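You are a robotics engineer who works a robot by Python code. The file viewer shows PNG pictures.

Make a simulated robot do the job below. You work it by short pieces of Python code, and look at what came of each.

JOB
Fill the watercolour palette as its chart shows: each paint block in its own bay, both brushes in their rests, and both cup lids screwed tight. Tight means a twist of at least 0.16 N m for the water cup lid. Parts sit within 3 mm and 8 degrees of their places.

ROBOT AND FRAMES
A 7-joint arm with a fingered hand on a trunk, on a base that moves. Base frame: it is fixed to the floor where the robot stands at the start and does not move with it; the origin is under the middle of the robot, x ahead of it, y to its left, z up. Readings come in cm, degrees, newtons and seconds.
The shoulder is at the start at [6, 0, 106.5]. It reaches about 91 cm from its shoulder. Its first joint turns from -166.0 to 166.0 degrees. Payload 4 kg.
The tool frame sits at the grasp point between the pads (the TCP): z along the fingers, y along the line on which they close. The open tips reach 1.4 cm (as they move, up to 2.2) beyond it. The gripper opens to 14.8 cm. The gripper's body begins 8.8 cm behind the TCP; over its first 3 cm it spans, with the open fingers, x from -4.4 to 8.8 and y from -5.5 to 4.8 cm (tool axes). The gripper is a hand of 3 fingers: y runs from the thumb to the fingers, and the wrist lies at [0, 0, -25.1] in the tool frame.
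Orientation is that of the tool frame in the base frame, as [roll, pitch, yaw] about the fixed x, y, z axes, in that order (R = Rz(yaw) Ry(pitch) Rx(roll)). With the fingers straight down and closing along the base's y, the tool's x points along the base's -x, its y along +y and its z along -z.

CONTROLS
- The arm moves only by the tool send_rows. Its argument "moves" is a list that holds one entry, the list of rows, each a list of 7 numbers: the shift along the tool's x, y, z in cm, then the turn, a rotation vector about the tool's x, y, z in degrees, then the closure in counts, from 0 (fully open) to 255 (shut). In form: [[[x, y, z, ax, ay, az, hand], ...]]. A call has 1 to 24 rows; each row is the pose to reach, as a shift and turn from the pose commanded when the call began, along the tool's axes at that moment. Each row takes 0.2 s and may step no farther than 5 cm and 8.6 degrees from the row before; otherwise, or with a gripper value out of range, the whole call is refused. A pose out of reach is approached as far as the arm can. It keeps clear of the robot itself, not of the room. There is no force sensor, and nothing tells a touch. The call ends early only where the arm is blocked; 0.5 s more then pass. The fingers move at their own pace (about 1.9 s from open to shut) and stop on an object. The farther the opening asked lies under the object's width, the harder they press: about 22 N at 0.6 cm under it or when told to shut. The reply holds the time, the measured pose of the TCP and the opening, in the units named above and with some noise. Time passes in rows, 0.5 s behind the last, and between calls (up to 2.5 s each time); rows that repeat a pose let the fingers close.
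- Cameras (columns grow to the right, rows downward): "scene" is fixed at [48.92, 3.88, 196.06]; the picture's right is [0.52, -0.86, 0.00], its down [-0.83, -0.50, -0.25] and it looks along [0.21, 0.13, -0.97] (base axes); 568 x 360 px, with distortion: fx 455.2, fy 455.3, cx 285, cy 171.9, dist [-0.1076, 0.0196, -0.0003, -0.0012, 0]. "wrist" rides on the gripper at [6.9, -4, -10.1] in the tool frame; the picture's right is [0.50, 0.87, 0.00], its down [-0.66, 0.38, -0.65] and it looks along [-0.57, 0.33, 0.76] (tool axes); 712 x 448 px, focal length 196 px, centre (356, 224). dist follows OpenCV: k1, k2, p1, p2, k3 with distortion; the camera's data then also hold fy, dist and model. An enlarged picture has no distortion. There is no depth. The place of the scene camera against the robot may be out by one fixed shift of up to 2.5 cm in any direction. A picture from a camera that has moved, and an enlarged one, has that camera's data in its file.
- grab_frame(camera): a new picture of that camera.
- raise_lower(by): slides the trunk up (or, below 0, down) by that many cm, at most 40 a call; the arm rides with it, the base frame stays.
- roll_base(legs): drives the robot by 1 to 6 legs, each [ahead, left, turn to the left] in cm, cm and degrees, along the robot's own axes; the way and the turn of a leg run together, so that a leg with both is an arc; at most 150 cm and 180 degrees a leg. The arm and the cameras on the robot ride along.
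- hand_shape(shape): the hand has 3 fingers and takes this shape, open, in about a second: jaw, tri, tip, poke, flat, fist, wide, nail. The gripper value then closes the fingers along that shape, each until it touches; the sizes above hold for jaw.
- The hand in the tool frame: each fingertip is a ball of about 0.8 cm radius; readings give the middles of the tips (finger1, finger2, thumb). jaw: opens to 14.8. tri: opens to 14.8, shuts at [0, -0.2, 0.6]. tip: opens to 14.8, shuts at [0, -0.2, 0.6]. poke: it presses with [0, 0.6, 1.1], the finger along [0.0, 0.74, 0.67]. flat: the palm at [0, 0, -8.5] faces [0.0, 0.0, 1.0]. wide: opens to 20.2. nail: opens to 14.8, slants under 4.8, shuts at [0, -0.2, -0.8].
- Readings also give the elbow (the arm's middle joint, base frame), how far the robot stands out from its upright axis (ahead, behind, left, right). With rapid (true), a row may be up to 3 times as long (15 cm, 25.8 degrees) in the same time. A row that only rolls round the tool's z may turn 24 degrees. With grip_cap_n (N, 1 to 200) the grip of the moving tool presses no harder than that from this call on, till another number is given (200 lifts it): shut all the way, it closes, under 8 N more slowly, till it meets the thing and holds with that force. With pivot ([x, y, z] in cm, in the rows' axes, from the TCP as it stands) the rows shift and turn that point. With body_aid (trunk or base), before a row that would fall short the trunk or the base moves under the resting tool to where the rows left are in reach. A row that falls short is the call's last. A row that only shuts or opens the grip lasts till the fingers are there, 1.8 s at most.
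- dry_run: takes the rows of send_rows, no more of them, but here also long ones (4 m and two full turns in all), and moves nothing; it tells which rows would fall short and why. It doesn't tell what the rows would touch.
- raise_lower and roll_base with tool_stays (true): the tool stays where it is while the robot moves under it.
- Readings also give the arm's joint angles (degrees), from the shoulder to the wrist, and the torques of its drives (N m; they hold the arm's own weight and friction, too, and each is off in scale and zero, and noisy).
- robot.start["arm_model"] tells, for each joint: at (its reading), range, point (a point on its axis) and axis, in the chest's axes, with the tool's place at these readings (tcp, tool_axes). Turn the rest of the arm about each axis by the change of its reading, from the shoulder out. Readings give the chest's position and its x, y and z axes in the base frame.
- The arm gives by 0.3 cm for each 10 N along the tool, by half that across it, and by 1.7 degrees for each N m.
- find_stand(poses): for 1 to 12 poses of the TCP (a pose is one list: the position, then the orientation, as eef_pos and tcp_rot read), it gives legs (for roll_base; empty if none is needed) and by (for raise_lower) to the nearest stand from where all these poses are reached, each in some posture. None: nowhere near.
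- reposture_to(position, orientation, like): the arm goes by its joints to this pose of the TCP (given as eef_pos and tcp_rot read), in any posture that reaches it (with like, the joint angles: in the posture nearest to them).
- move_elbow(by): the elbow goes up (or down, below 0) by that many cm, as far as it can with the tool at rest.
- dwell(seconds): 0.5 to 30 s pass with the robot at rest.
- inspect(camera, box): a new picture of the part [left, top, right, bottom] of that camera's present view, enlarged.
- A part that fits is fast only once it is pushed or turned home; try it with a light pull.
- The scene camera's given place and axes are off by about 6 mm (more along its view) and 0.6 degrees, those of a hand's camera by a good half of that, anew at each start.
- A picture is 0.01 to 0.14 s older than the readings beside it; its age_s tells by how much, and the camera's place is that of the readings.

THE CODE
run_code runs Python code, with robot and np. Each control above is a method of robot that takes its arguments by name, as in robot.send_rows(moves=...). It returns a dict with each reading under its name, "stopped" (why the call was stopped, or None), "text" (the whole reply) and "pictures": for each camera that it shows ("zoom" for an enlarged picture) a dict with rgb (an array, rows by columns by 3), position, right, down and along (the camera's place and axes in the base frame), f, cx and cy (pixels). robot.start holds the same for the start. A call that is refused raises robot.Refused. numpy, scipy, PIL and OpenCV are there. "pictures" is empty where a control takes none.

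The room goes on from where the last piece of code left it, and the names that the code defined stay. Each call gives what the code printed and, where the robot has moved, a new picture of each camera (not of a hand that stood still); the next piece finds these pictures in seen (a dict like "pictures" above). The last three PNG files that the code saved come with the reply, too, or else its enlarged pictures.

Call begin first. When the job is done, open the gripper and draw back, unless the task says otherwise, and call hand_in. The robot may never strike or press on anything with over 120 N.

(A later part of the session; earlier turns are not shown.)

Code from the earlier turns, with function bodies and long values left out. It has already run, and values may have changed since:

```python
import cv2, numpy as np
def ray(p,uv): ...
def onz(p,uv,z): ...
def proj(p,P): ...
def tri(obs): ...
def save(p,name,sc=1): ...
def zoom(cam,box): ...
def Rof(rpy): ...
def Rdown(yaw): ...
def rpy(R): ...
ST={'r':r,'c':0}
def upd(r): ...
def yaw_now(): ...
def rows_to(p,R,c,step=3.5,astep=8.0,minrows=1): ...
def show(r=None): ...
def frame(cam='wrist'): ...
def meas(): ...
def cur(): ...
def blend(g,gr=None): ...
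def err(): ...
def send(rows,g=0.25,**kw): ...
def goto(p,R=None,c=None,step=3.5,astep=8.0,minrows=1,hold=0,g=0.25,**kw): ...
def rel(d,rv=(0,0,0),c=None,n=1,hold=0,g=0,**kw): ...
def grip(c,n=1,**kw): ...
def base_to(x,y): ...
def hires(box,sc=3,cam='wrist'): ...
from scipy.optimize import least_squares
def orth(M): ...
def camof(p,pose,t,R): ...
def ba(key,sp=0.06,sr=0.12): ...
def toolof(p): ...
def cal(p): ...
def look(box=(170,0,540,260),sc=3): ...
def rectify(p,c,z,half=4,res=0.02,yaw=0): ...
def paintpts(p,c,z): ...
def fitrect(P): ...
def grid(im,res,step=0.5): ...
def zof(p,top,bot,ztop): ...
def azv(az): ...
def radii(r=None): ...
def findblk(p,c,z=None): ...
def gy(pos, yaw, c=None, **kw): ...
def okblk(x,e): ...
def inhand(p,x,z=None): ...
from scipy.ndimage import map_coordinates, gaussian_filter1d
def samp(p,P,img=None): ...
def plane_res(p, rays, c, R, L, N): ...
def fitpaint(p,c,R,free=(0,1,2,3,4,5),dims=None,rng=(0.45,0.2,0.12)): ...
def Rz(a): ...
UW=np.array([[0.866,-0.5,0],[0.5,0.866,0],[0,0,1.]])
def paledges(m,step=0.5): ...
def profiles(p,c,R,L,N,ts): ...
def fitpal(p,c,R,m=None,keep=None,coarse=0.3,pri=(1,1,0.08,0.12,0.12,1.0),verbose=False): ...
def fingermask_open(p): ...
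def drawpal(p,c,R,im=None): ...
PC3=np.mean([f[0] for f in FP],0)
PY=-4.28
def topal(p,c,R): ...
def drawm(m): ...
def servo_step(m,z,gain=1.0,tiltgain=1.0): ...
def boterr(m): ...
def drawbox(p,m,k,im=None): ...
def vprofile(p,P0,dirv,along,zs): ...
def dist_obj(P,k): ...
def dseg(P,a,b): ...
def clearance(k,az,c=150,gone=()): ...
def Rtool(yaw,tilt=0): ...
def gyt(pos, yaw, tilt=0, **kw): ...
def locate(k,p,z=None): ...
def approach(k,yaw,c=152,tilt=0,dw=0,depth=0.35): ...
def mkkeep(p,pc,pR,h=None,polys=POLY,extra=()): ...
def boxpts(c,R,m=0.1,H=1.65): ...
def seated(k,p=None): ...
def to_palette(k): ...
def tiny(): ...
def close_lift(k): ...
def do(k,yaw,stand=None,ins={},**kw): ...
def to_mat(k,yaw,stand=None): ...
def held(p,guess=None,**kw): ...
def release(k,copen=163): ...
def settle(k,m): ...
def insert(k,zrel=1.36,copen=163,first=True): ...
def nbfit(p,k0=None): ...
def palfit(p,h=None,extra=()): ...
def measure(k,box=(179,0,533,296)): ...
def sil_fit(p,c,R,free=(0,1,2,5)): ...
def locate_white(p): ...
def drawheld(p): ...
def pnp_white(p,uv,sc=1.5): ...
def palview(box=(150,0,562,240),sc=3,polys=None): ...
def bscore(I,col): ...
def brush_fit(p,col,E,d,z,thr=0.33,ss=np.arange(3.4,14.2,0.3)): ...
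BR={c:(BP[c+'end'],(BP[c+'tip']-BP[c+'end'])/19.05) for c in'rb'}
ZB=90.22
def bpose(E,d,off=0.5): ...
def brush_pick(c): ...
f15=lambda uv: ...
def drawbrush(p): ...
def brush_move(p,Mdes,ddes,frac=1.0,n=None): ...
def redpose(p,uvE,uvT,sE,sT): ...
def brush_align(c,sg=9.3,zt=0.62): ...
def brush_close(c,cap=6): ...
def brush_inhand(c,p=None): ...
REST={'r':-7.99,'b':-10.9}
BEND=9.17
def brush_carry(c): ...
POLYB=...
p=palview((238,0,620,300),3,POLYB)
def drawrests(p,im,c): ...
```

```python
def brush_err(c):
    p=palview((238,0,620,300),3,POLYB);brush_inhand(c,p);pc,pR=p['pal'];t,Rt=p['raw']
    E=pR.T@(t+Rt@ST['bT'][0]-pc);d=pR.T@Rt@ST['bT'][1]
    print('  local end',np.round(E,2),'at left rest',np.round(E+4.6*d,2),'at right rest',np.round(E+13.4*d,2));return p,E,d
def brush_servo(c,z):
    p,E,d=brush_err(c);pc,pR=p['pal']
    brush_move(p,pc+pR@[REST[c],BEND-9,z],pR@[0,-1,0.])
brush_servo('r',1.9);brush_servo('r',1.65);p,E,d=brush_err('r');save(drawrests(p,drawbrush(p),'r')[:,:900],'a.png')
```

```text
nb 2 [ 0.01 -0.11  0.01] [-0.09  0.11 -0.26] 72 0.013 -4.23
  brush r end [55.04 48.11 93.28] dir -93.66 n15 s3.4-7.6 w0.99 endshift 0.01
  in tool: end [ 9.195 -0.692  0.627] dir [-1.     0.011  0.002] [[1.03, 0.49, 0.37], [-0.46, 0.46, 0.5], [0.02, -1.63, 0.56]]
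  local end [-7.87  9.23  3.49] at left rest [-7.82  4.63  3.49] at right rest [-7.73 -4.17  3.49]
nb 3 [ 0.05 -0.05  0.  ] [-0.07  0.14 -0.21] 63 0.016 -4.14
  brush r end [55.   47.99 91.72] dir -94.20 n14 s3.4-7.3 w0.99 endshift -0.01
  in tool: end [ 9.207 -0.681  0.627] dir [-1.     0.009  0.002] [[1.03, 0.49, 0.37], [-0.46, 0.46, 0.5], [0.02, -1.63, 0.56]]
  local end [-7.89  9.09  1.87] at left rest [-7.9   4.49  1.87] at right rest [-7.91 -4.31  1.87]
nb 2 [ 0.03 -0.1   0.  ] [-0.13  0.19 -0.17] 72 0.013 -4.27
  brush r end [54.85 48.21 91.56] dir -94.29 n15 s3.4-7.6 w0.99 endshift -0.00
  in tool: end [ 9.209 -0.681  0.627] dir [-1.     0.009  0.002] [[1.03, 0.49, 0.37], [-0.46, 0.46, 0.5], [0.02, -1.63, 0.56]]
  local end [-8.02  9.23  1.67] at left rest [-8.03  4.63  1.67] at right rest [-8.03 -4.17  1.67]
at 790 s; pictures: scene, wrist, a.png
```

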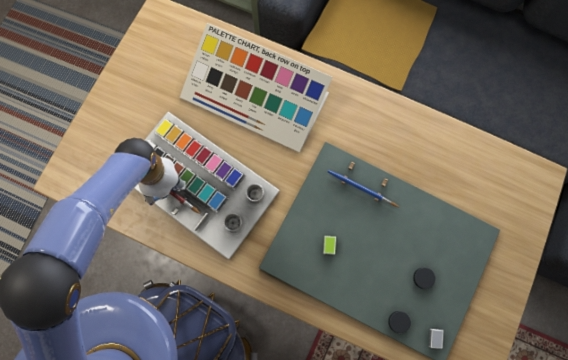

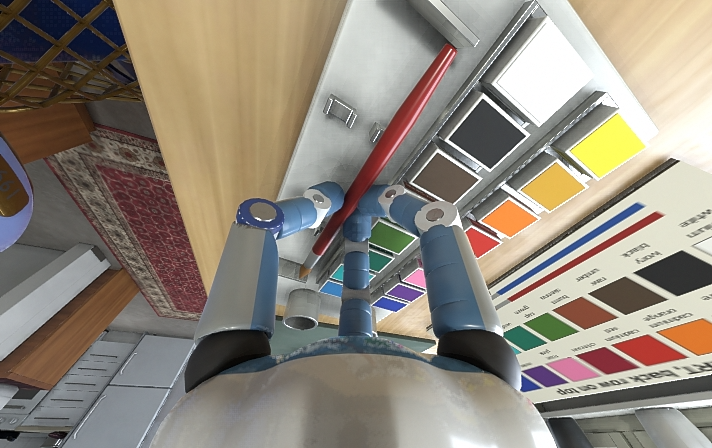

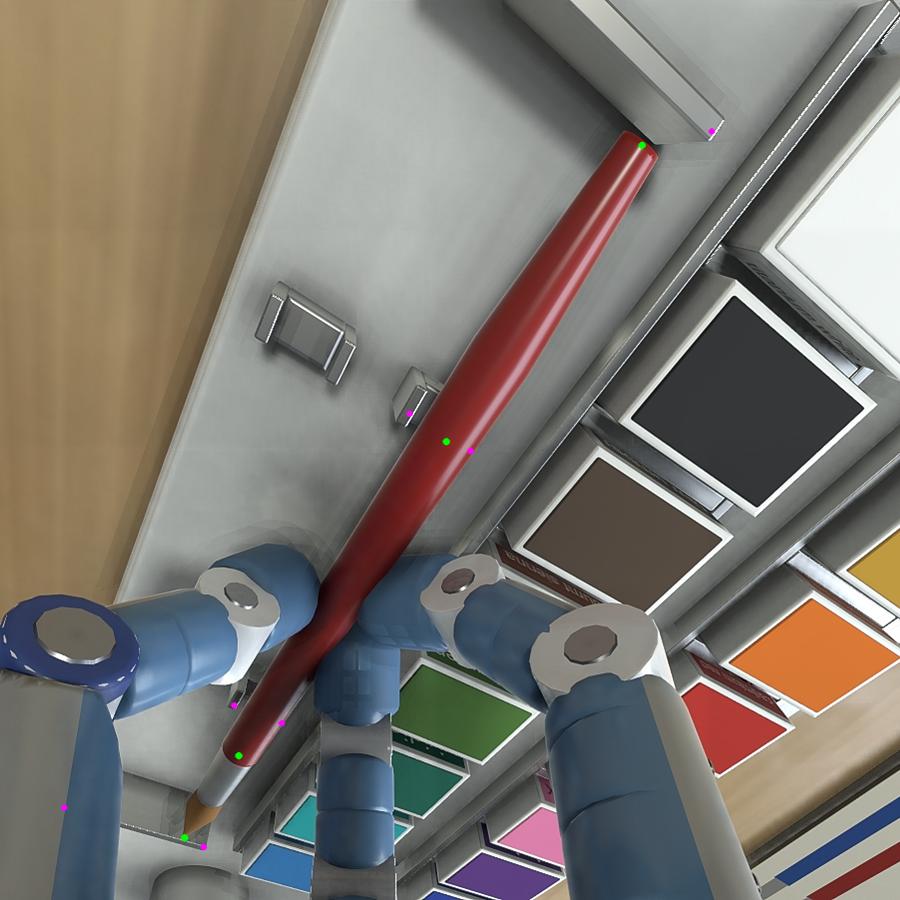

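```python
pc,pR=p['pal'];rel(pR@[0.02,-0.04,0.88-E[2]],n=4,hold=1);p,E,d=brush_err('r')
def brush_seat(c,polys=None):
    p=palview((238,0,620,300),3,polys or POLYB);pc,pR=p['pal'];q=topal(p,pc,pR)
    E,d=brush_fit(q,c,[REST[c],BEND],[0,-1],0.80);print('  seat: at left rest',np.round(E+4.6*d,2),'right',np.round(E+13.4*d,2));return p
if abs(E[2]-0.85)<0.25:
    grip(222,3);grip(212,2);print(ST['r']['fingertips']);p=brush_seat('r');rel((0,0,3),n=5);p=brush_seat('r')
save(drawrests(p,p['rgb'].copy(),'r')[:,:900],'a.png')
```

```text
nb 0 [-0.2   0.26 -0.11] [-0.15  0.31 -0.26] 72 0.016 -4.17
  brush r end [54.82 48.24 90.74] dir -94.37 n14 s3.4-7.3 w0.98 endshift -0.00
  in tool: end [ 9.21  -0.672  0.627] dir [-1.     0.007  0.001] [[1.03, 0.49, 0.37], [-0.46, 0.46, 0.5], [0.02, -1.63, 0.56]]
  local end [-8.    9.15  0.94] at left rest [-8.02  4.55  0.94] at right rest [-8.05 -4.25  0.94]
[[1.69, 0.97, 0.52], [-1.85, 1.19, 0.5], [0.02, -2.05, 0.57]]
nb 0 [-0.2   0.26 -0.11] [-0.15  0.31 -0.26] 69 0.015 -4.18
Traceback (most recent call last):
  File "code81", line 7, in <module>
    grip(222,3);grip(212,2);print(ST['r']['fingertips']);p=brush_seat('r');rel((0,0,3),n=5);p=brush_seat('r')
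                                                           ~~~~~~~~~~^^^^^
  File "code81", line 5, in brush_seat
    E,d=brush_fit(q,c,[REST[c],BEND],[0,-1],0.80);print('  seat: at left rest',np.round(E+4.6*d,2),'right',np.round(E+13.4*d,2));return p
        ~~~~~~~~~^^^^^^^^^^^^^^^^^^^^^^^^^^^^^^^^
  File "code64", line 6, in brush_fit
    E=np.array([E[0],E[1],z]);d=np.array([d[0],d[1],0]);d/=np.linalg.norm(d)
                                                        ^^^^^^^^^^^^^^^^^^^^
numpy._core._exceptions._UFuncOutputCastingError: Cannot cast ufunc 'divide' output from dtype('float64') to dtype('int64') with casting rule 'same_kind'
at 794 s; pictures: scene, wrist, 1607_zoom.png, 1608_zoom.png, 1609_zoom.png
```

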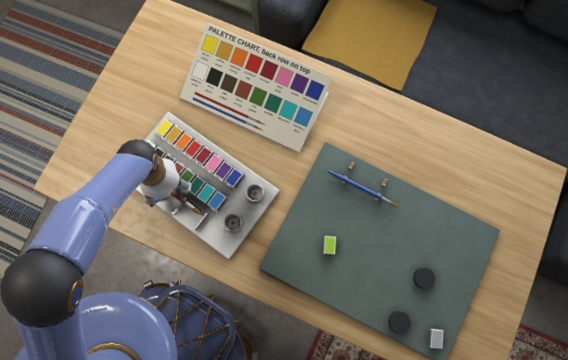

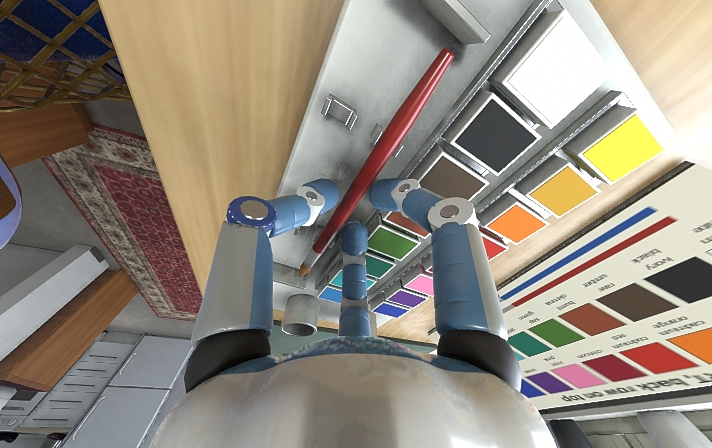

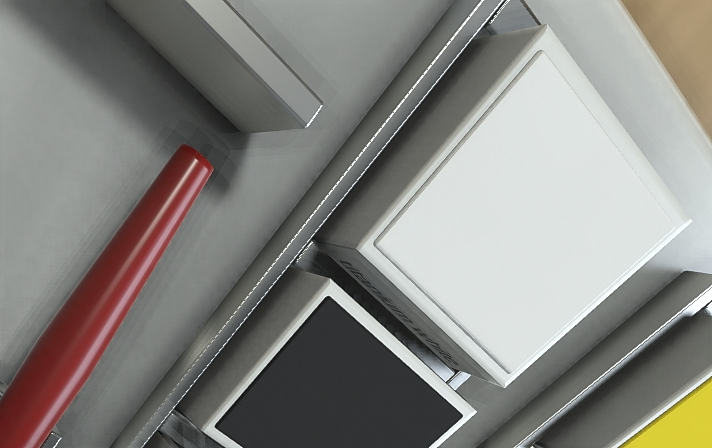

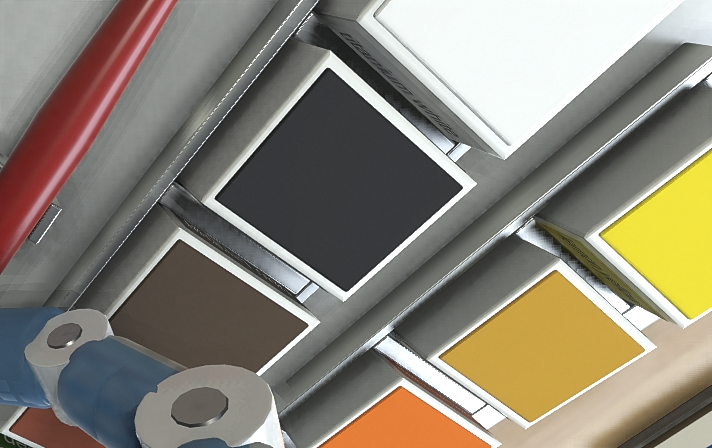

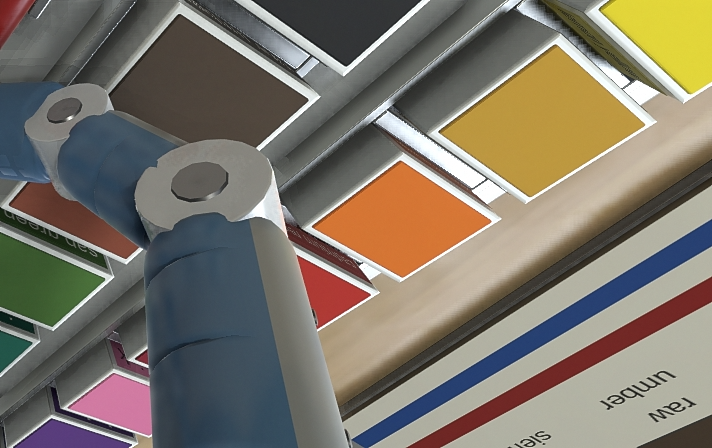

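```python
tiny()
def brush_seat(c,polys=None):
    p=palview((238,0,620,300),3,polys or POLYB);pc,pR=p['pal'];q=topal(p,pc,pR)
    E,d=brush_fit(q,c,[REST[c],BEND],[0,-1.],0.80);print('  seat: at left rest',np.round(E+4.6*d,2),'right',np.round(E+13.4*d,2));return p
rel((0,0,3),n=5);p=brush_seat('r')
def topview():
    gyt(cur()[0]*[1,1,0]+[0,0,99],ST['yaw'],0);gyt((59.5,37.8,99),-34.3,0,c=0,hold=5)
    p=palview((120,0,592,240),3);pc,pR=p['pal']
    im,_=rectify(p,pc+pR@[-8.5,-0.39,0],pc[2]+0.8,(12,4),0.02,rpy(pR)[2]);return p,grid(im,0.02)
p,im=topview();save(im,'a.png')
```

```text
nb 2 [ 0.02 -0.11 -0.01] [-0.15  0.05 -0.16] 76 0.014 -4.22
  brush r end [-7.95  9.    0.8 ] dir -90.25 n22 s3.4-9.7 w0.98 endshift 0.17
  seat: at left rest [-7.97  4.4   0.8 ] right [-8.01 -4.4   0.8 ]
nb 4 [ 0.06 -0.07  0.01] [-0.03  0.1  -0.06] 95 0.011 -4.31
at 798 s; pictures: scene, wrist, t.png, a.png
```

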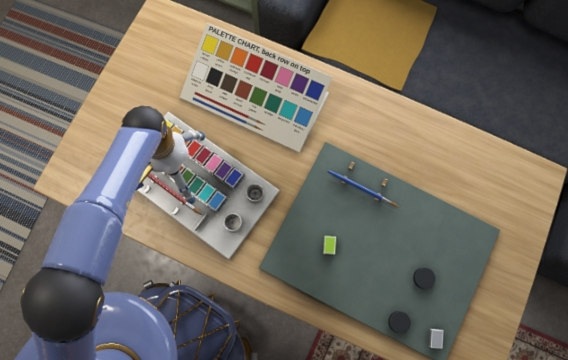

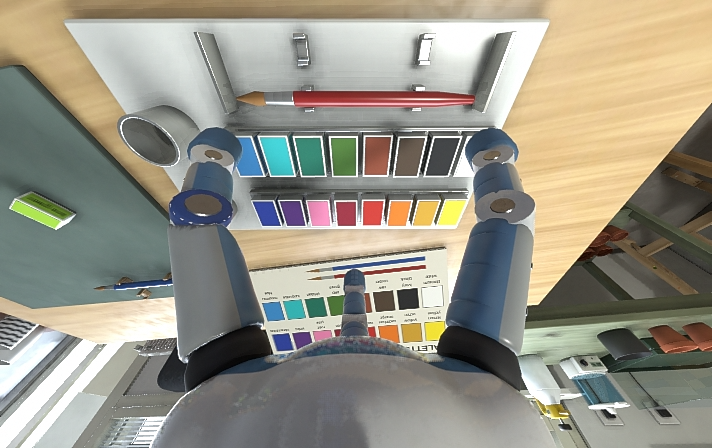

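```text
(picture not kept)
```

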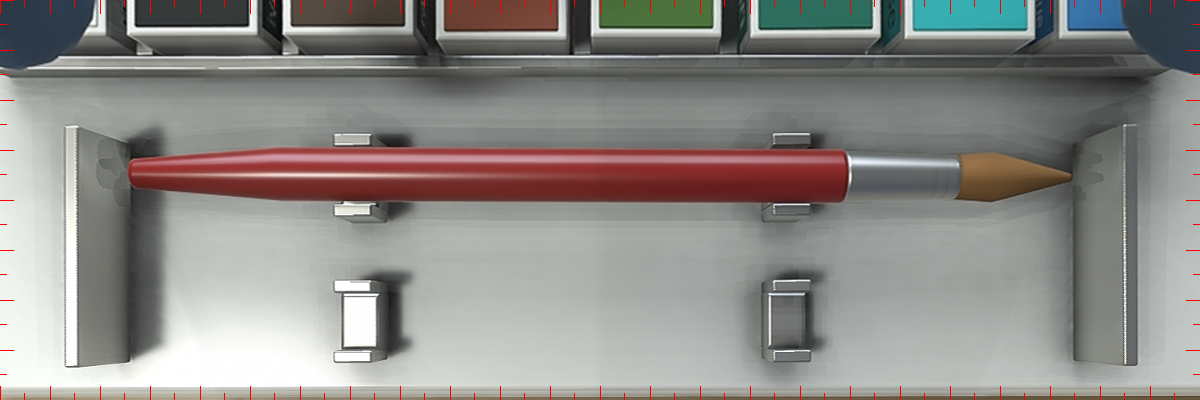

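```python
tiny();gyt((58,30,100),-86.3,0,c=198);base_to(13.5,0)
T,yw=bpose(*BR['b']);gyt(T+[0,0,7],yw,0);gyt(T+[0,0,3.5],yw,0,hold=3)
p=look((238,0,594,260),3);E,d=brush_fit(p,'b',*BR['b'],ZB);assert np.linalg.norm(E-BR['b'][0])<0.8;BR['b']=(E,d)
t,Rt=p['raw'];o=Rt.T@(E+9.3*d-t)-[0,-0.45,0.58];dy=np.degrees(np.arctan2(d[1],d[0]))-np.degrees(np.arctan2(-Rt[0,1],Rt[1,1]));print(o,dy)
rel(Rt@(o*[1,1,0.3]),(0,0,dy),n=3);rel(Rt@(o*[0,0,0.7]),n=4,hold=1)
brush_align('b',zt=0.58);p0,p=brush_close('b');save(drawbrush(look((270,20,500,300),3)),'a.png')
```

```text
brush b end [78.52  8.99 90.22] dir -86.23 n26 s3.4-11.2 w0.96 endshift 0.00
[-0.388 -0.049  3.316] -0.40698790902835924
  brush b end [78.53  8.87 90.22] dir -86.17 n18 s3.4-8.8 w0.95 endshift 0.12
   off [-0.093 -0.091 -0.022]
  brush b end [78.54  8.93 90.22] dir -86.12 n21 s3.4-10.6 w0.96 endshift -0.06
   off [-0.028  0.058  0.225]
  brush b end [78.46  8.9  90.22] dir -86.30 n20 s3.4-9.1 w0.95 endshift 0.02
   off [-0.05   0.014 -0.016]
[[0.71, 0.7, 0.37], [-0.77, 0.75, 0.45], [-0.03, -1.61, 0.66]] 1.29
[[0.67, 0.61, 0.45], [-0.76, 0.54, 0.39], [-0.03, -1.61, 0.66]] 1.31
  brush b end [78.37  8.92 90.22] dir -86.35 n16 s3.4-7.9 w0.96 endshift -0.03
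  in tool: end [ 9.28  -0.567  0.596] dir [-1.    -0.    -0.004]
[[0.83, 0.54, 0.42], [-0.76, 0.54, 0.39], [-0.03, -1.61, 0.66]]
  brush b end [78.38  8.91 91.4 ] dir -85.68 n16 s3.4-8.5 w0.96 endshift 0.01
  in tool: end [ 9.268 -0.692  0.595] dir [-1.     0.011 -0.004]
at 814 s; pictures: scene, wrist, t.png, a.png
```

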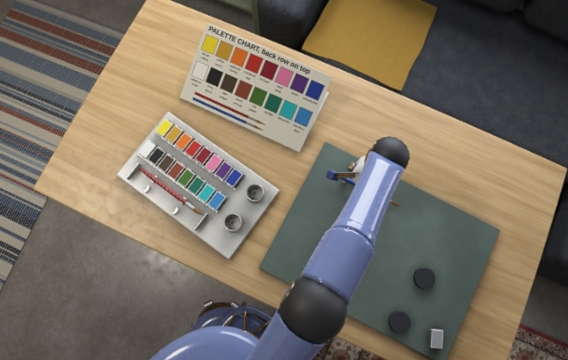

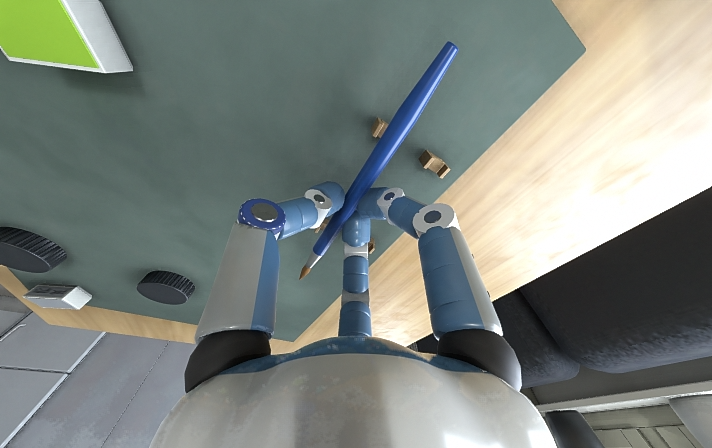

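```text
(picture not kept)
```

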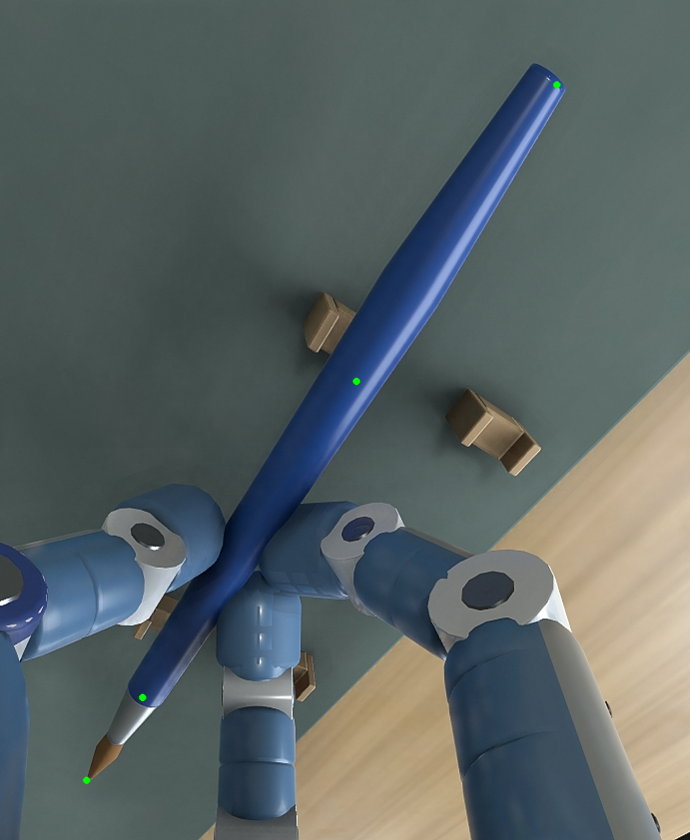

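```python
tiny();upd(robot.dwell(seconds=2));brush_inhand('b');brush_carry('b')
POLYB2=POLYB+[[(470,40),(500,55),(335,300),(315,290)]]
POLYB,POLYB1=POLYB2,POLYB
BEND=9.2
brush_servo('b',2.0);brush_servo('b',1.7);p,E,d=brush_err('b');save(drawrests(p,drawbrush(p),'b')[:,:900],'a.png')
```

```text
brush b end [78.37  8.91 91.4 ] dir -85.63 n16 s3.4-8.2 w0.95 endshift 0.01
  in tool: end [ 9.268 -0.697  0.595] dir [-1.     0.012 -0.004] [[0.83, 0.54, 0.42], [-0.76, 0.54, 0.39], [-0.03, -1.61, 0.66]]
nb 0 [-0.15  0.05 -0.09] [-0.1   0.1  -0.24] 61 0.02 -3.67
  brush b end [52.09 48.14 93.31] dir -93.59 n19 s3.4-9.7 w0.89 endshift -0.00
  in tool: end [ 9.269 -0.64   0.595] dir [-1.     0.011  0.004] [[0.83, 0.54, 0.42], [-0.76, 0.54, 0.39], [-0.03, -1.61, 0.66]]
  local end [-10.7    9.15   3.49] at left rest [-10.7    4.55   3.49] at right rest [-10.68  -4.25   3.49]
nb 0 [-0.16 -0.03 -0.1 ] [-0.11  0.02 -0.25] 72 0.007 -4.07
  brush b end [52.   48.08 91.76] dir -93.56 n18 s3.4-9.7 w0.88 endshift -0.00
  in tool: end [ 9.27  -0.634  0.595] dir [-1.     0.011  0.004] [[0.83, 0.54, 0.42], [-0.76, 0.54, 0.39], [-0.03, -1.61, 0.66]]
  local end [-10.86   9.09   1.96] at left rest [-10.82   4.49   1.96] at right rest [-10.74  -4.31   1.96]
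nb 0 [-0.21  0.07 -0.17] [-0.16  0.12 -0.32] 68 0.009 -4.09
  brush b end [52.02 48.28 91.47] dir -94.32 n21 s3.4-9.7 w0.87 endshift 0.00
  in tool: end [ 9.27  -0.614  0.596] dir [-1.     0.007  0.002] [[0.83, 0.54, 0.42], [-0.76, 0.54, 0.39], [-0.03, -1.61, 0.66]]
  local end [-10.79   9.2    1.74] at left rest [-10.81   4.6    1.74] at right rest [-10.84  -4.2    1.74]
at 827 s; pictures: scene, wrist, t.png, a.png
```

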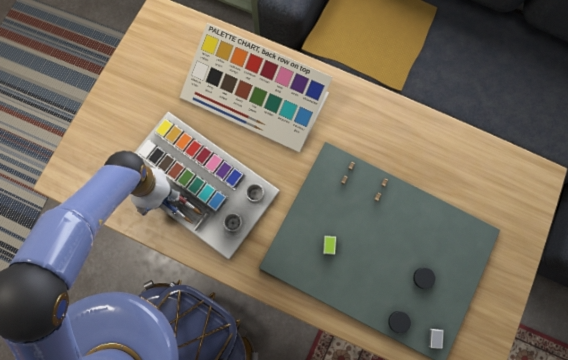

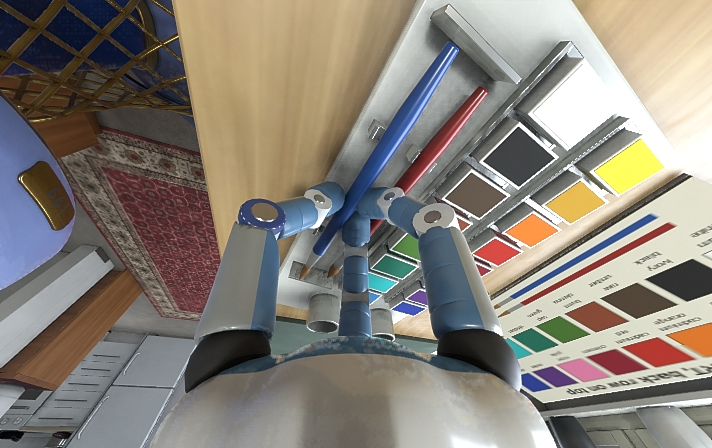

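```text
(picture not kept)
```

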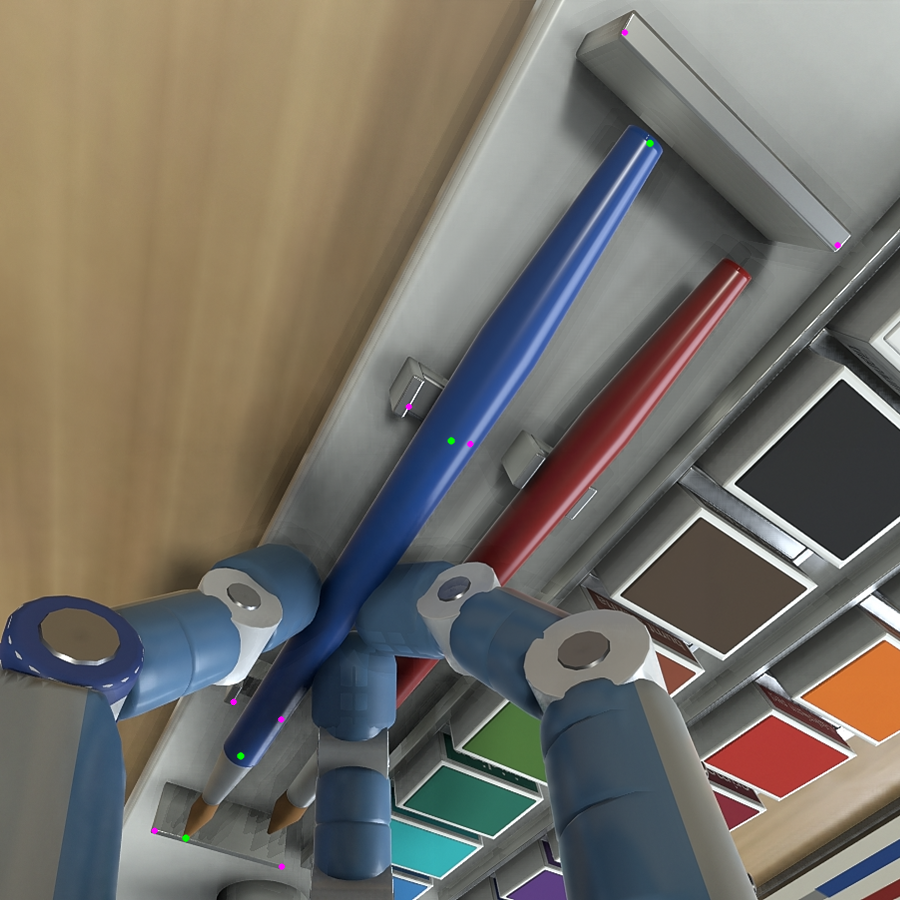

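```python
pc,pR=p['pal'];rel(pR@[-0.04,0.0,0.9-E[2]],n=4,hold=1);p,E,d=brush_err('b')
if abs(E[2]-0.88)<0.25:
    grip(228,2);rel(pR@[-0.13,0,0],c=223,hold=3);print(ST['r']['fingertips']);rel((0,0,3),n=8)
    p,im=topview();save(im,'a.png')
else: save(p,'a.png')
```

```text
nb 0 [-0.19 -0.03 -0.05] [-0.14  0.02 -0.2 ] 63 0.014 -4.07
  brush b end [51.92 48.18 90.74] dir -93.87 n19 s3.4-10.0 w0.87 endshift -0.00
  in tool: end [ 9.27  -0.658  0.595] dir [-1.     0.016  0.004] [[0.83, 0.54, 0.42], [-0.76, 0.54, 0.39], [-0.03, -1.61, 0.66]]
  local end [-10.91   9.19   0.89] at left rest [-10.89   4.59   0.89] at right rest [-10.86  -4.21   0.89]
[[0.93, 0.82, 0.37], [-0.98, 0.72, 0.39], [0.02, -1.9, 0.51]]
nb 4 [ 0.05 -0.06  0.01] [-0.12  0.06 -0.14] 101 0.013 -4.29
at 835 s; pictures: scene, wrist, a.png
```

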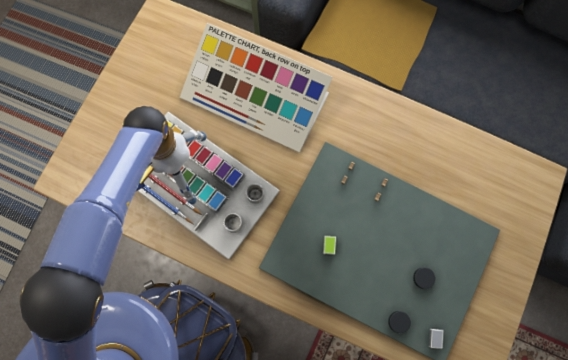

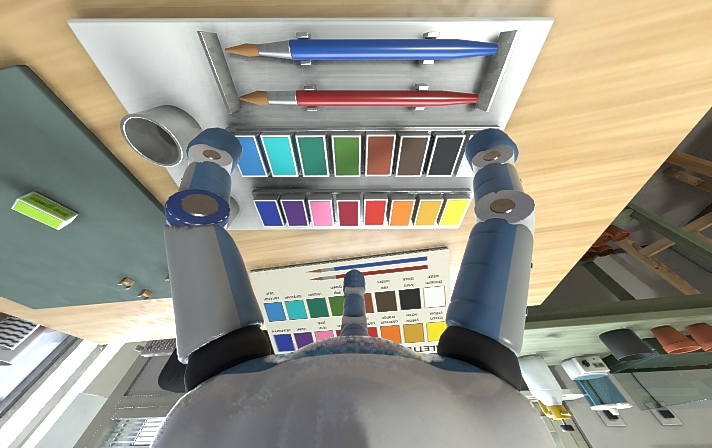

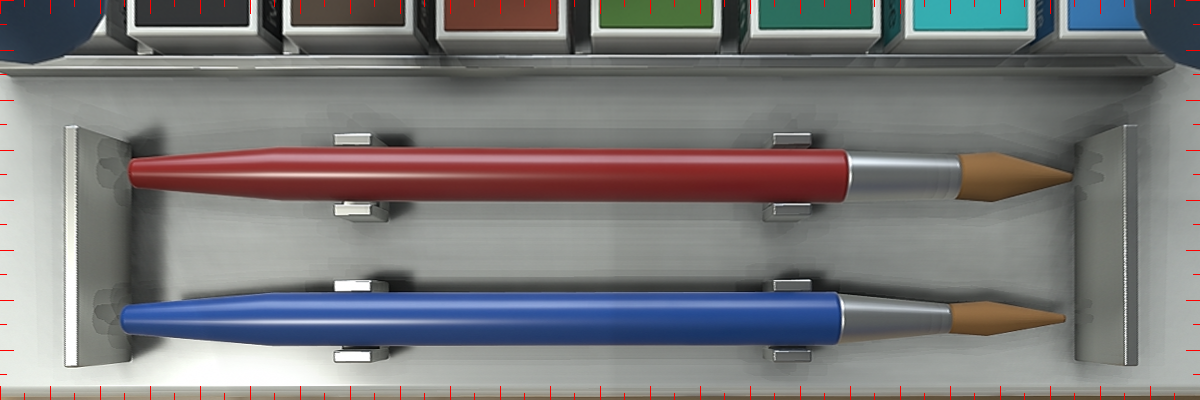

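```python
gyt((58,24,100),-34.3,0);base_to(9,8)
CV=[]
for pos,yw in[((62,23,99),-34.3),((60,24,99),55.7),((59,21,99),-214.3)]:
    gyt(pos,yw,0,hold=2);CV.append(palview((120,0,592,240),3))
ims=[]
for p in CV:
    pc,pR=p['pal'];im,_=rectify(p,pc+pR@[-1,-17.15,0],pc[2]+2.4,(3.2,7.5),0.016,rpy(pR)[2]);ims.append(grid(im,0.016))
save(np.hstack(ims),'a.png');save(CV[0],'b.png',0.8)
```

```text
nb 4 [ 0.08 -0.01  0.02] [-0.   -0.22 -0.08] 68 0.01 -4.18
nb 4 [0.03 0.06 0.02] [ 0.04 -0.24 -0.09] 49 0.014 -4.14
nb 4 [-0.03  0.03 -0.01] [ 0.11 -0.18 -0.08] 55 0.019 -4.3
at 851 s; pictures: scene, wrist, a.png, b.png
```

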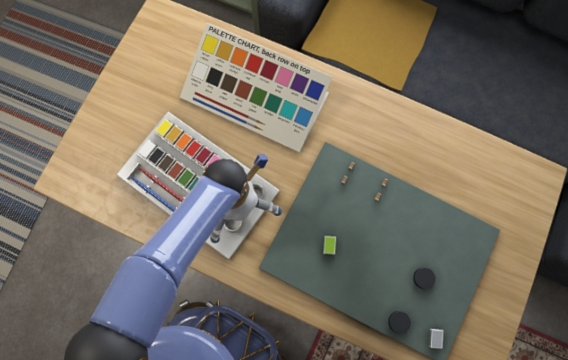

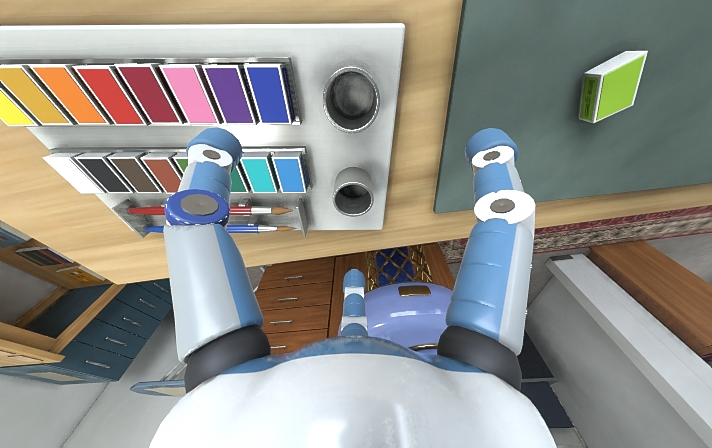

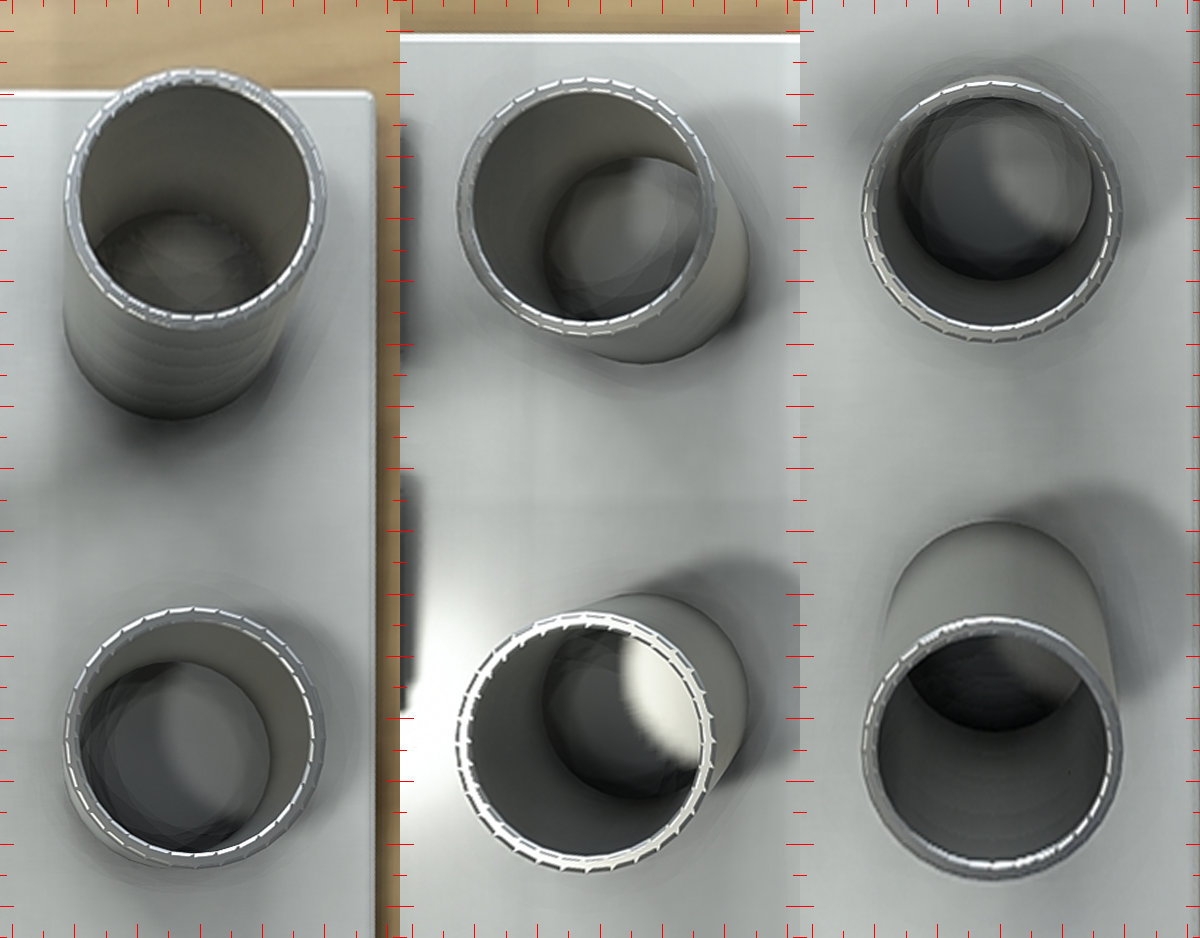

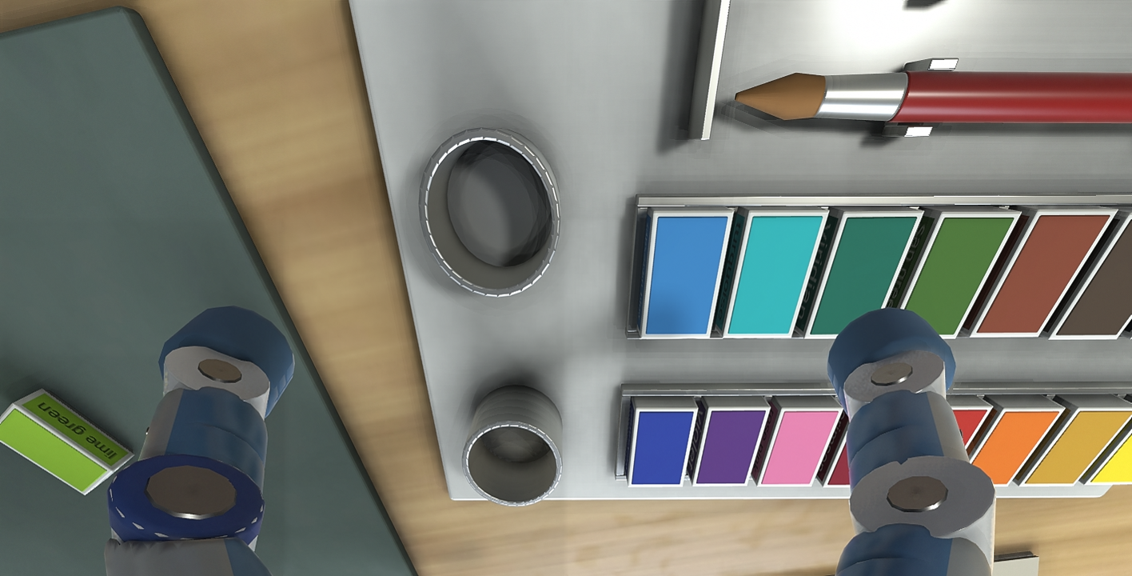

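```python
CUP={}
for nm,px in dict(B=[(195,198),(187,207),(192,212)],F=[(194.5,738),(185.5,742),(192,749)]).items():
    obs=[]
    for p,(x,y) in zip(CV,px):
        q=topal(p,*p['pal']);P=[-1-(y-468.5)*0.016,-17.15-(x-199.5)*0.016,2.4];obs.append((q,proj(q,P)[0]))
    CUP[nm],e=tri(obs);print(nm,CUP[nm],np.round(e,2))
gyt((58,14,100),-100,0);base_to(6,-20)
LV=[]
for pos,yw in[((62,-22.5,97),-120),((62,-22.5,97),-30),((62,-22.5,97),60)]:
    gyt(pos,yw,0,hold=2);LV.append(look((120,0,592,260),3))
ims=[grid(rectify(p,[62.3,-22.9],90.2,(3.6,9.2),0.018)[0],0.018) for p in LV]
save(np.hstack(ims),'a.png');save(LV[0],'b.png',0.8)
```

```text
B [  3.136 -17.036   2.673] [0.02 0.03 0.01]
F [ -5.327 -17.025   2.647] [0.02 0.02 0.01]
at 864 s; pictures: scene, wrist, a.png, b.png
```

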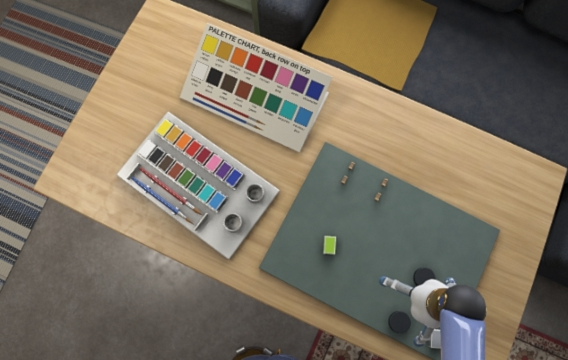

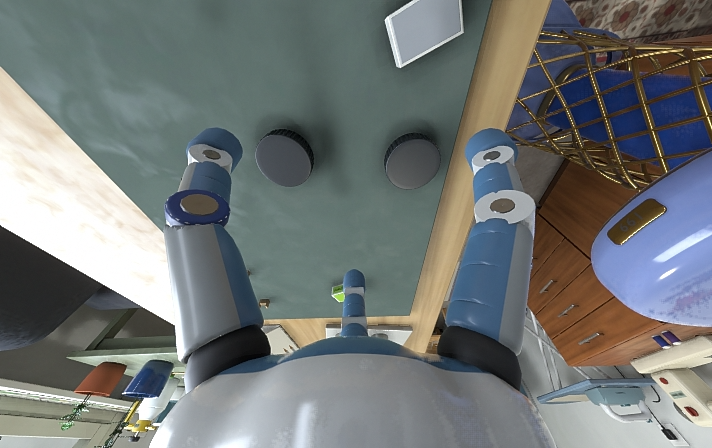

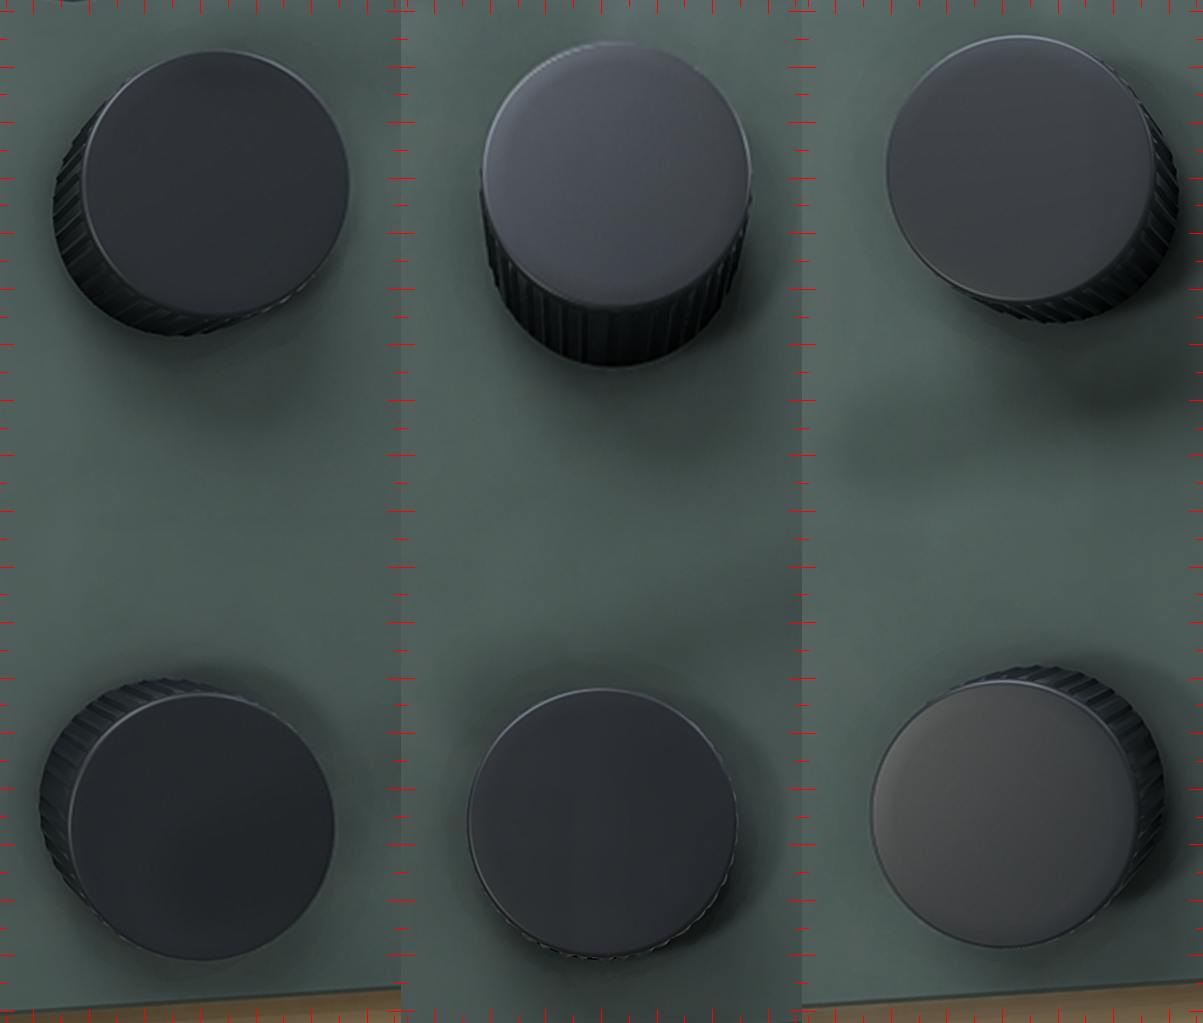

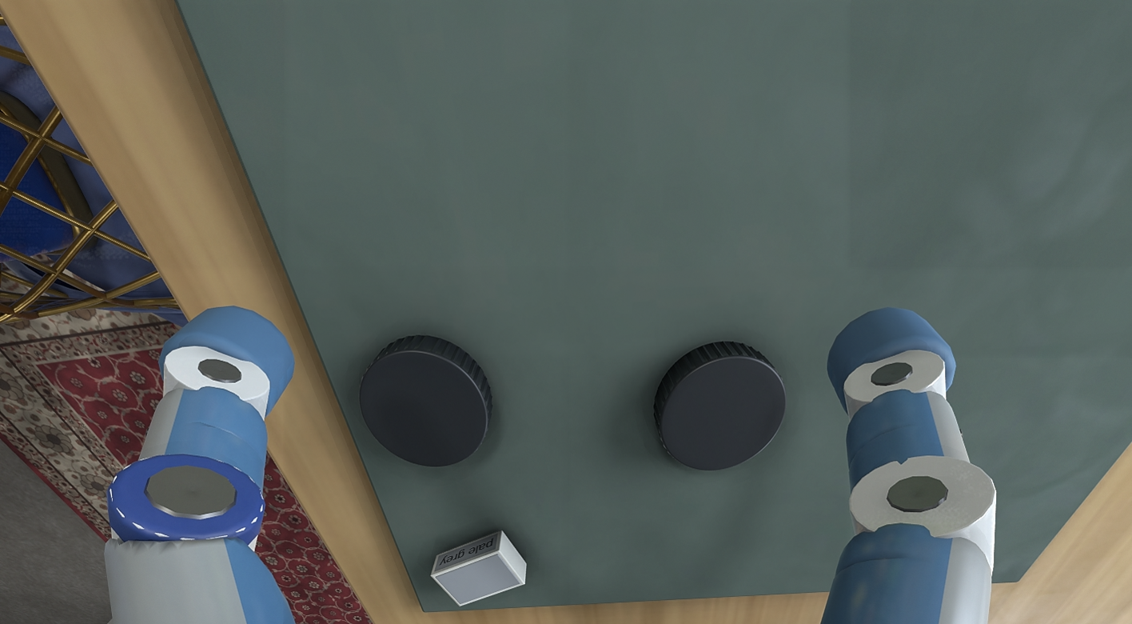

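```python
LID={'A':np.array([68.3,-23.2,90.22]),'B':np.array([56.7,-22.93,90.22])}
TH=np.linspace(0,2*np.pi,72,endpoint=False);CIR=np.stack([np.cos(TH),np.sin(TH),0*TH],1)
def fit_circle(p,c,r,rng=0.4):
    c=np.array(c,float)
    for rg in(rng,0.15):
        ts=np.arange(-rg,rg,0.01);I,ok=samp(p,c+CIR[:,None]*(r+ts)[None,:,None]);I=gaussian_filter1d(I,2,axis=1,order=1)
        G=np.linalg.norm(I,axis=2);j=G.argmax(1);rr=r+ts[j];good=ok.all(1)
        s=least_squares(lambda x:(CIR[:,:2]@x[:2]+x[2]-rr)[good],[0,0,r],loss='cauchy',f_scale=0.03);c[:2]+=s.x[:2];r=s.x[2]
    return c,r,int((abs(s.fun)<0.05).sum())
def drawcirc(p,im,c,r,R=np.eye(3),col=(255,0,0)):
    for uv in proj(p,c+r*CIR[::2]@R.T): cv2.circle(im,(int(uv[0]*8),int(uv[1]*8)),10,col,-1,cv2.LINE_AA,3)
    return im
def lid_pick(n,yaw=60):
    gyt(LID[n]+[0,0,6],yaw,0,c=140);gyt(LID[n]+[0,0,3.2],yaw,0,hold=3)
    for dz in(1.8,0.05):
        p=look((267,110,445,260),4);c,r,k=fit_circle(p,LID[n],2.4);print(c,round(r,2),k);assert k>30 and abs(r-2.4)<0.12
        LID[n]=c;t,Rt=p['raw'];rel(c+[0,0,dz]-t-Rt@(UW.T@[0,-0.05,0]),n=3,hold=1)
    p=look((267,150,445,262),4);c,r,k=fit_circle(p,LID[n],2.4);t,Rt=p['raw'];print(UW@Rt.T@(c-t),round(r,2),k,radii());return drawcirc(p,p['rgb'].copy(),c,r)
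im=lid_pick('A');save(im,'a.png')
```

```text
[ 68.386 -23.183  90.22 ] 2.34 63
[ 68.404 -23.01   90.22 ] 2.37 66
[ 0.049 -0.195  0.047] 2.34 65 (array([4.02, 4.1 , 4.19]), array([0.66, 0.62, 0.64]))
at 869 s; pictures: scene, wrist, a.png
```

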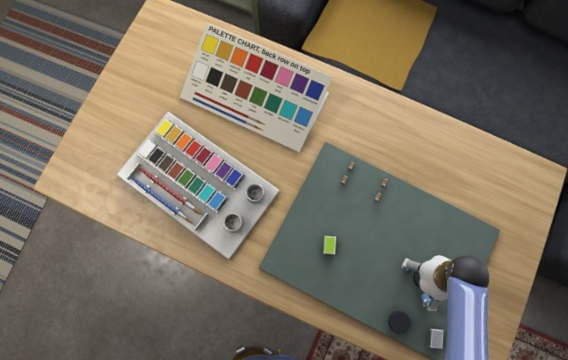

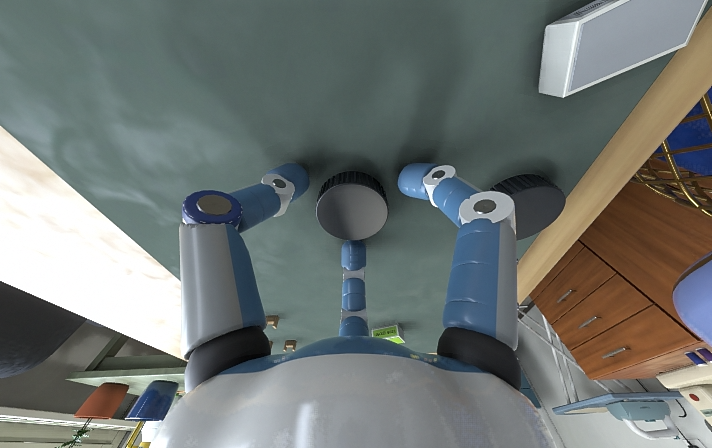

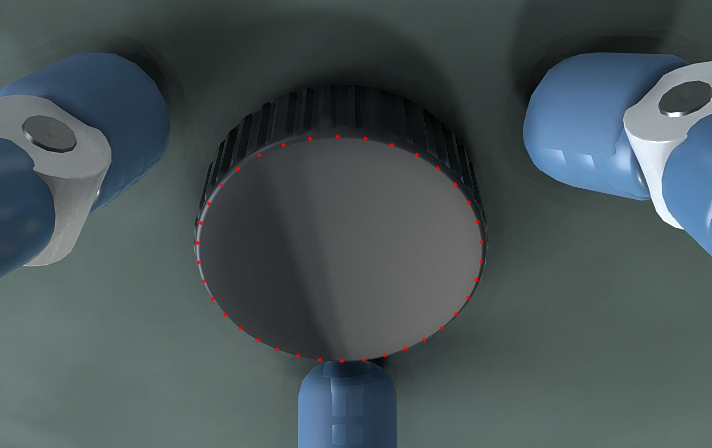

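```python
def lid_close():
    rel(cur()[1]@UW.T@[0,-0.1,0]);grip(164,2,grip_cap_n=7);grip(255,6);print(ST['r']['fingertips'],ST['r']['opening'])
    grip(255,3,grip_cap_n=15);print(ST['r']['fingertips'],ST['r']['opening'])
    rel((0,0,2),n=4,hold=2);print(ST['r']['fingertips'],ST['r']['opening'])
    p=look((297,155,416,255),6);t,Rt=p['raw'];c,r,k=fit_circle(p,t+Rt@[0,0,0.05],2.35);print(UW@Rt.T@(c-t),round(r,2),k)
    ST['lT']=Rt.T@(c-t)
    im=drawcirc(p,p['rgb'].copy(),c,r);return drawcirc(p,im,c-[0,0,1.5],2.42,col=(0,255,0))
save(lid_close(),'a.png',1.3)
```

```text
[[2.62, 1.43, 0.6], [-2.69, 1.55, 0.67], [-0.01, -2.75, 0.52]] 4.18
[[2.62, 1.43, 0.6], [-2.54, 1.5, 0.49], [-0.01, -2.71, 0.48]] 4.26
[[2.45, 1.48, 0.61], [-2.54, 1.5, 0.49], [-0.01, -2.71, 0.48]] 4.26
[-0.043  0.114  0.05 ] 2.35 63
at 875 s; pictures: scene, wrist, a.png
```

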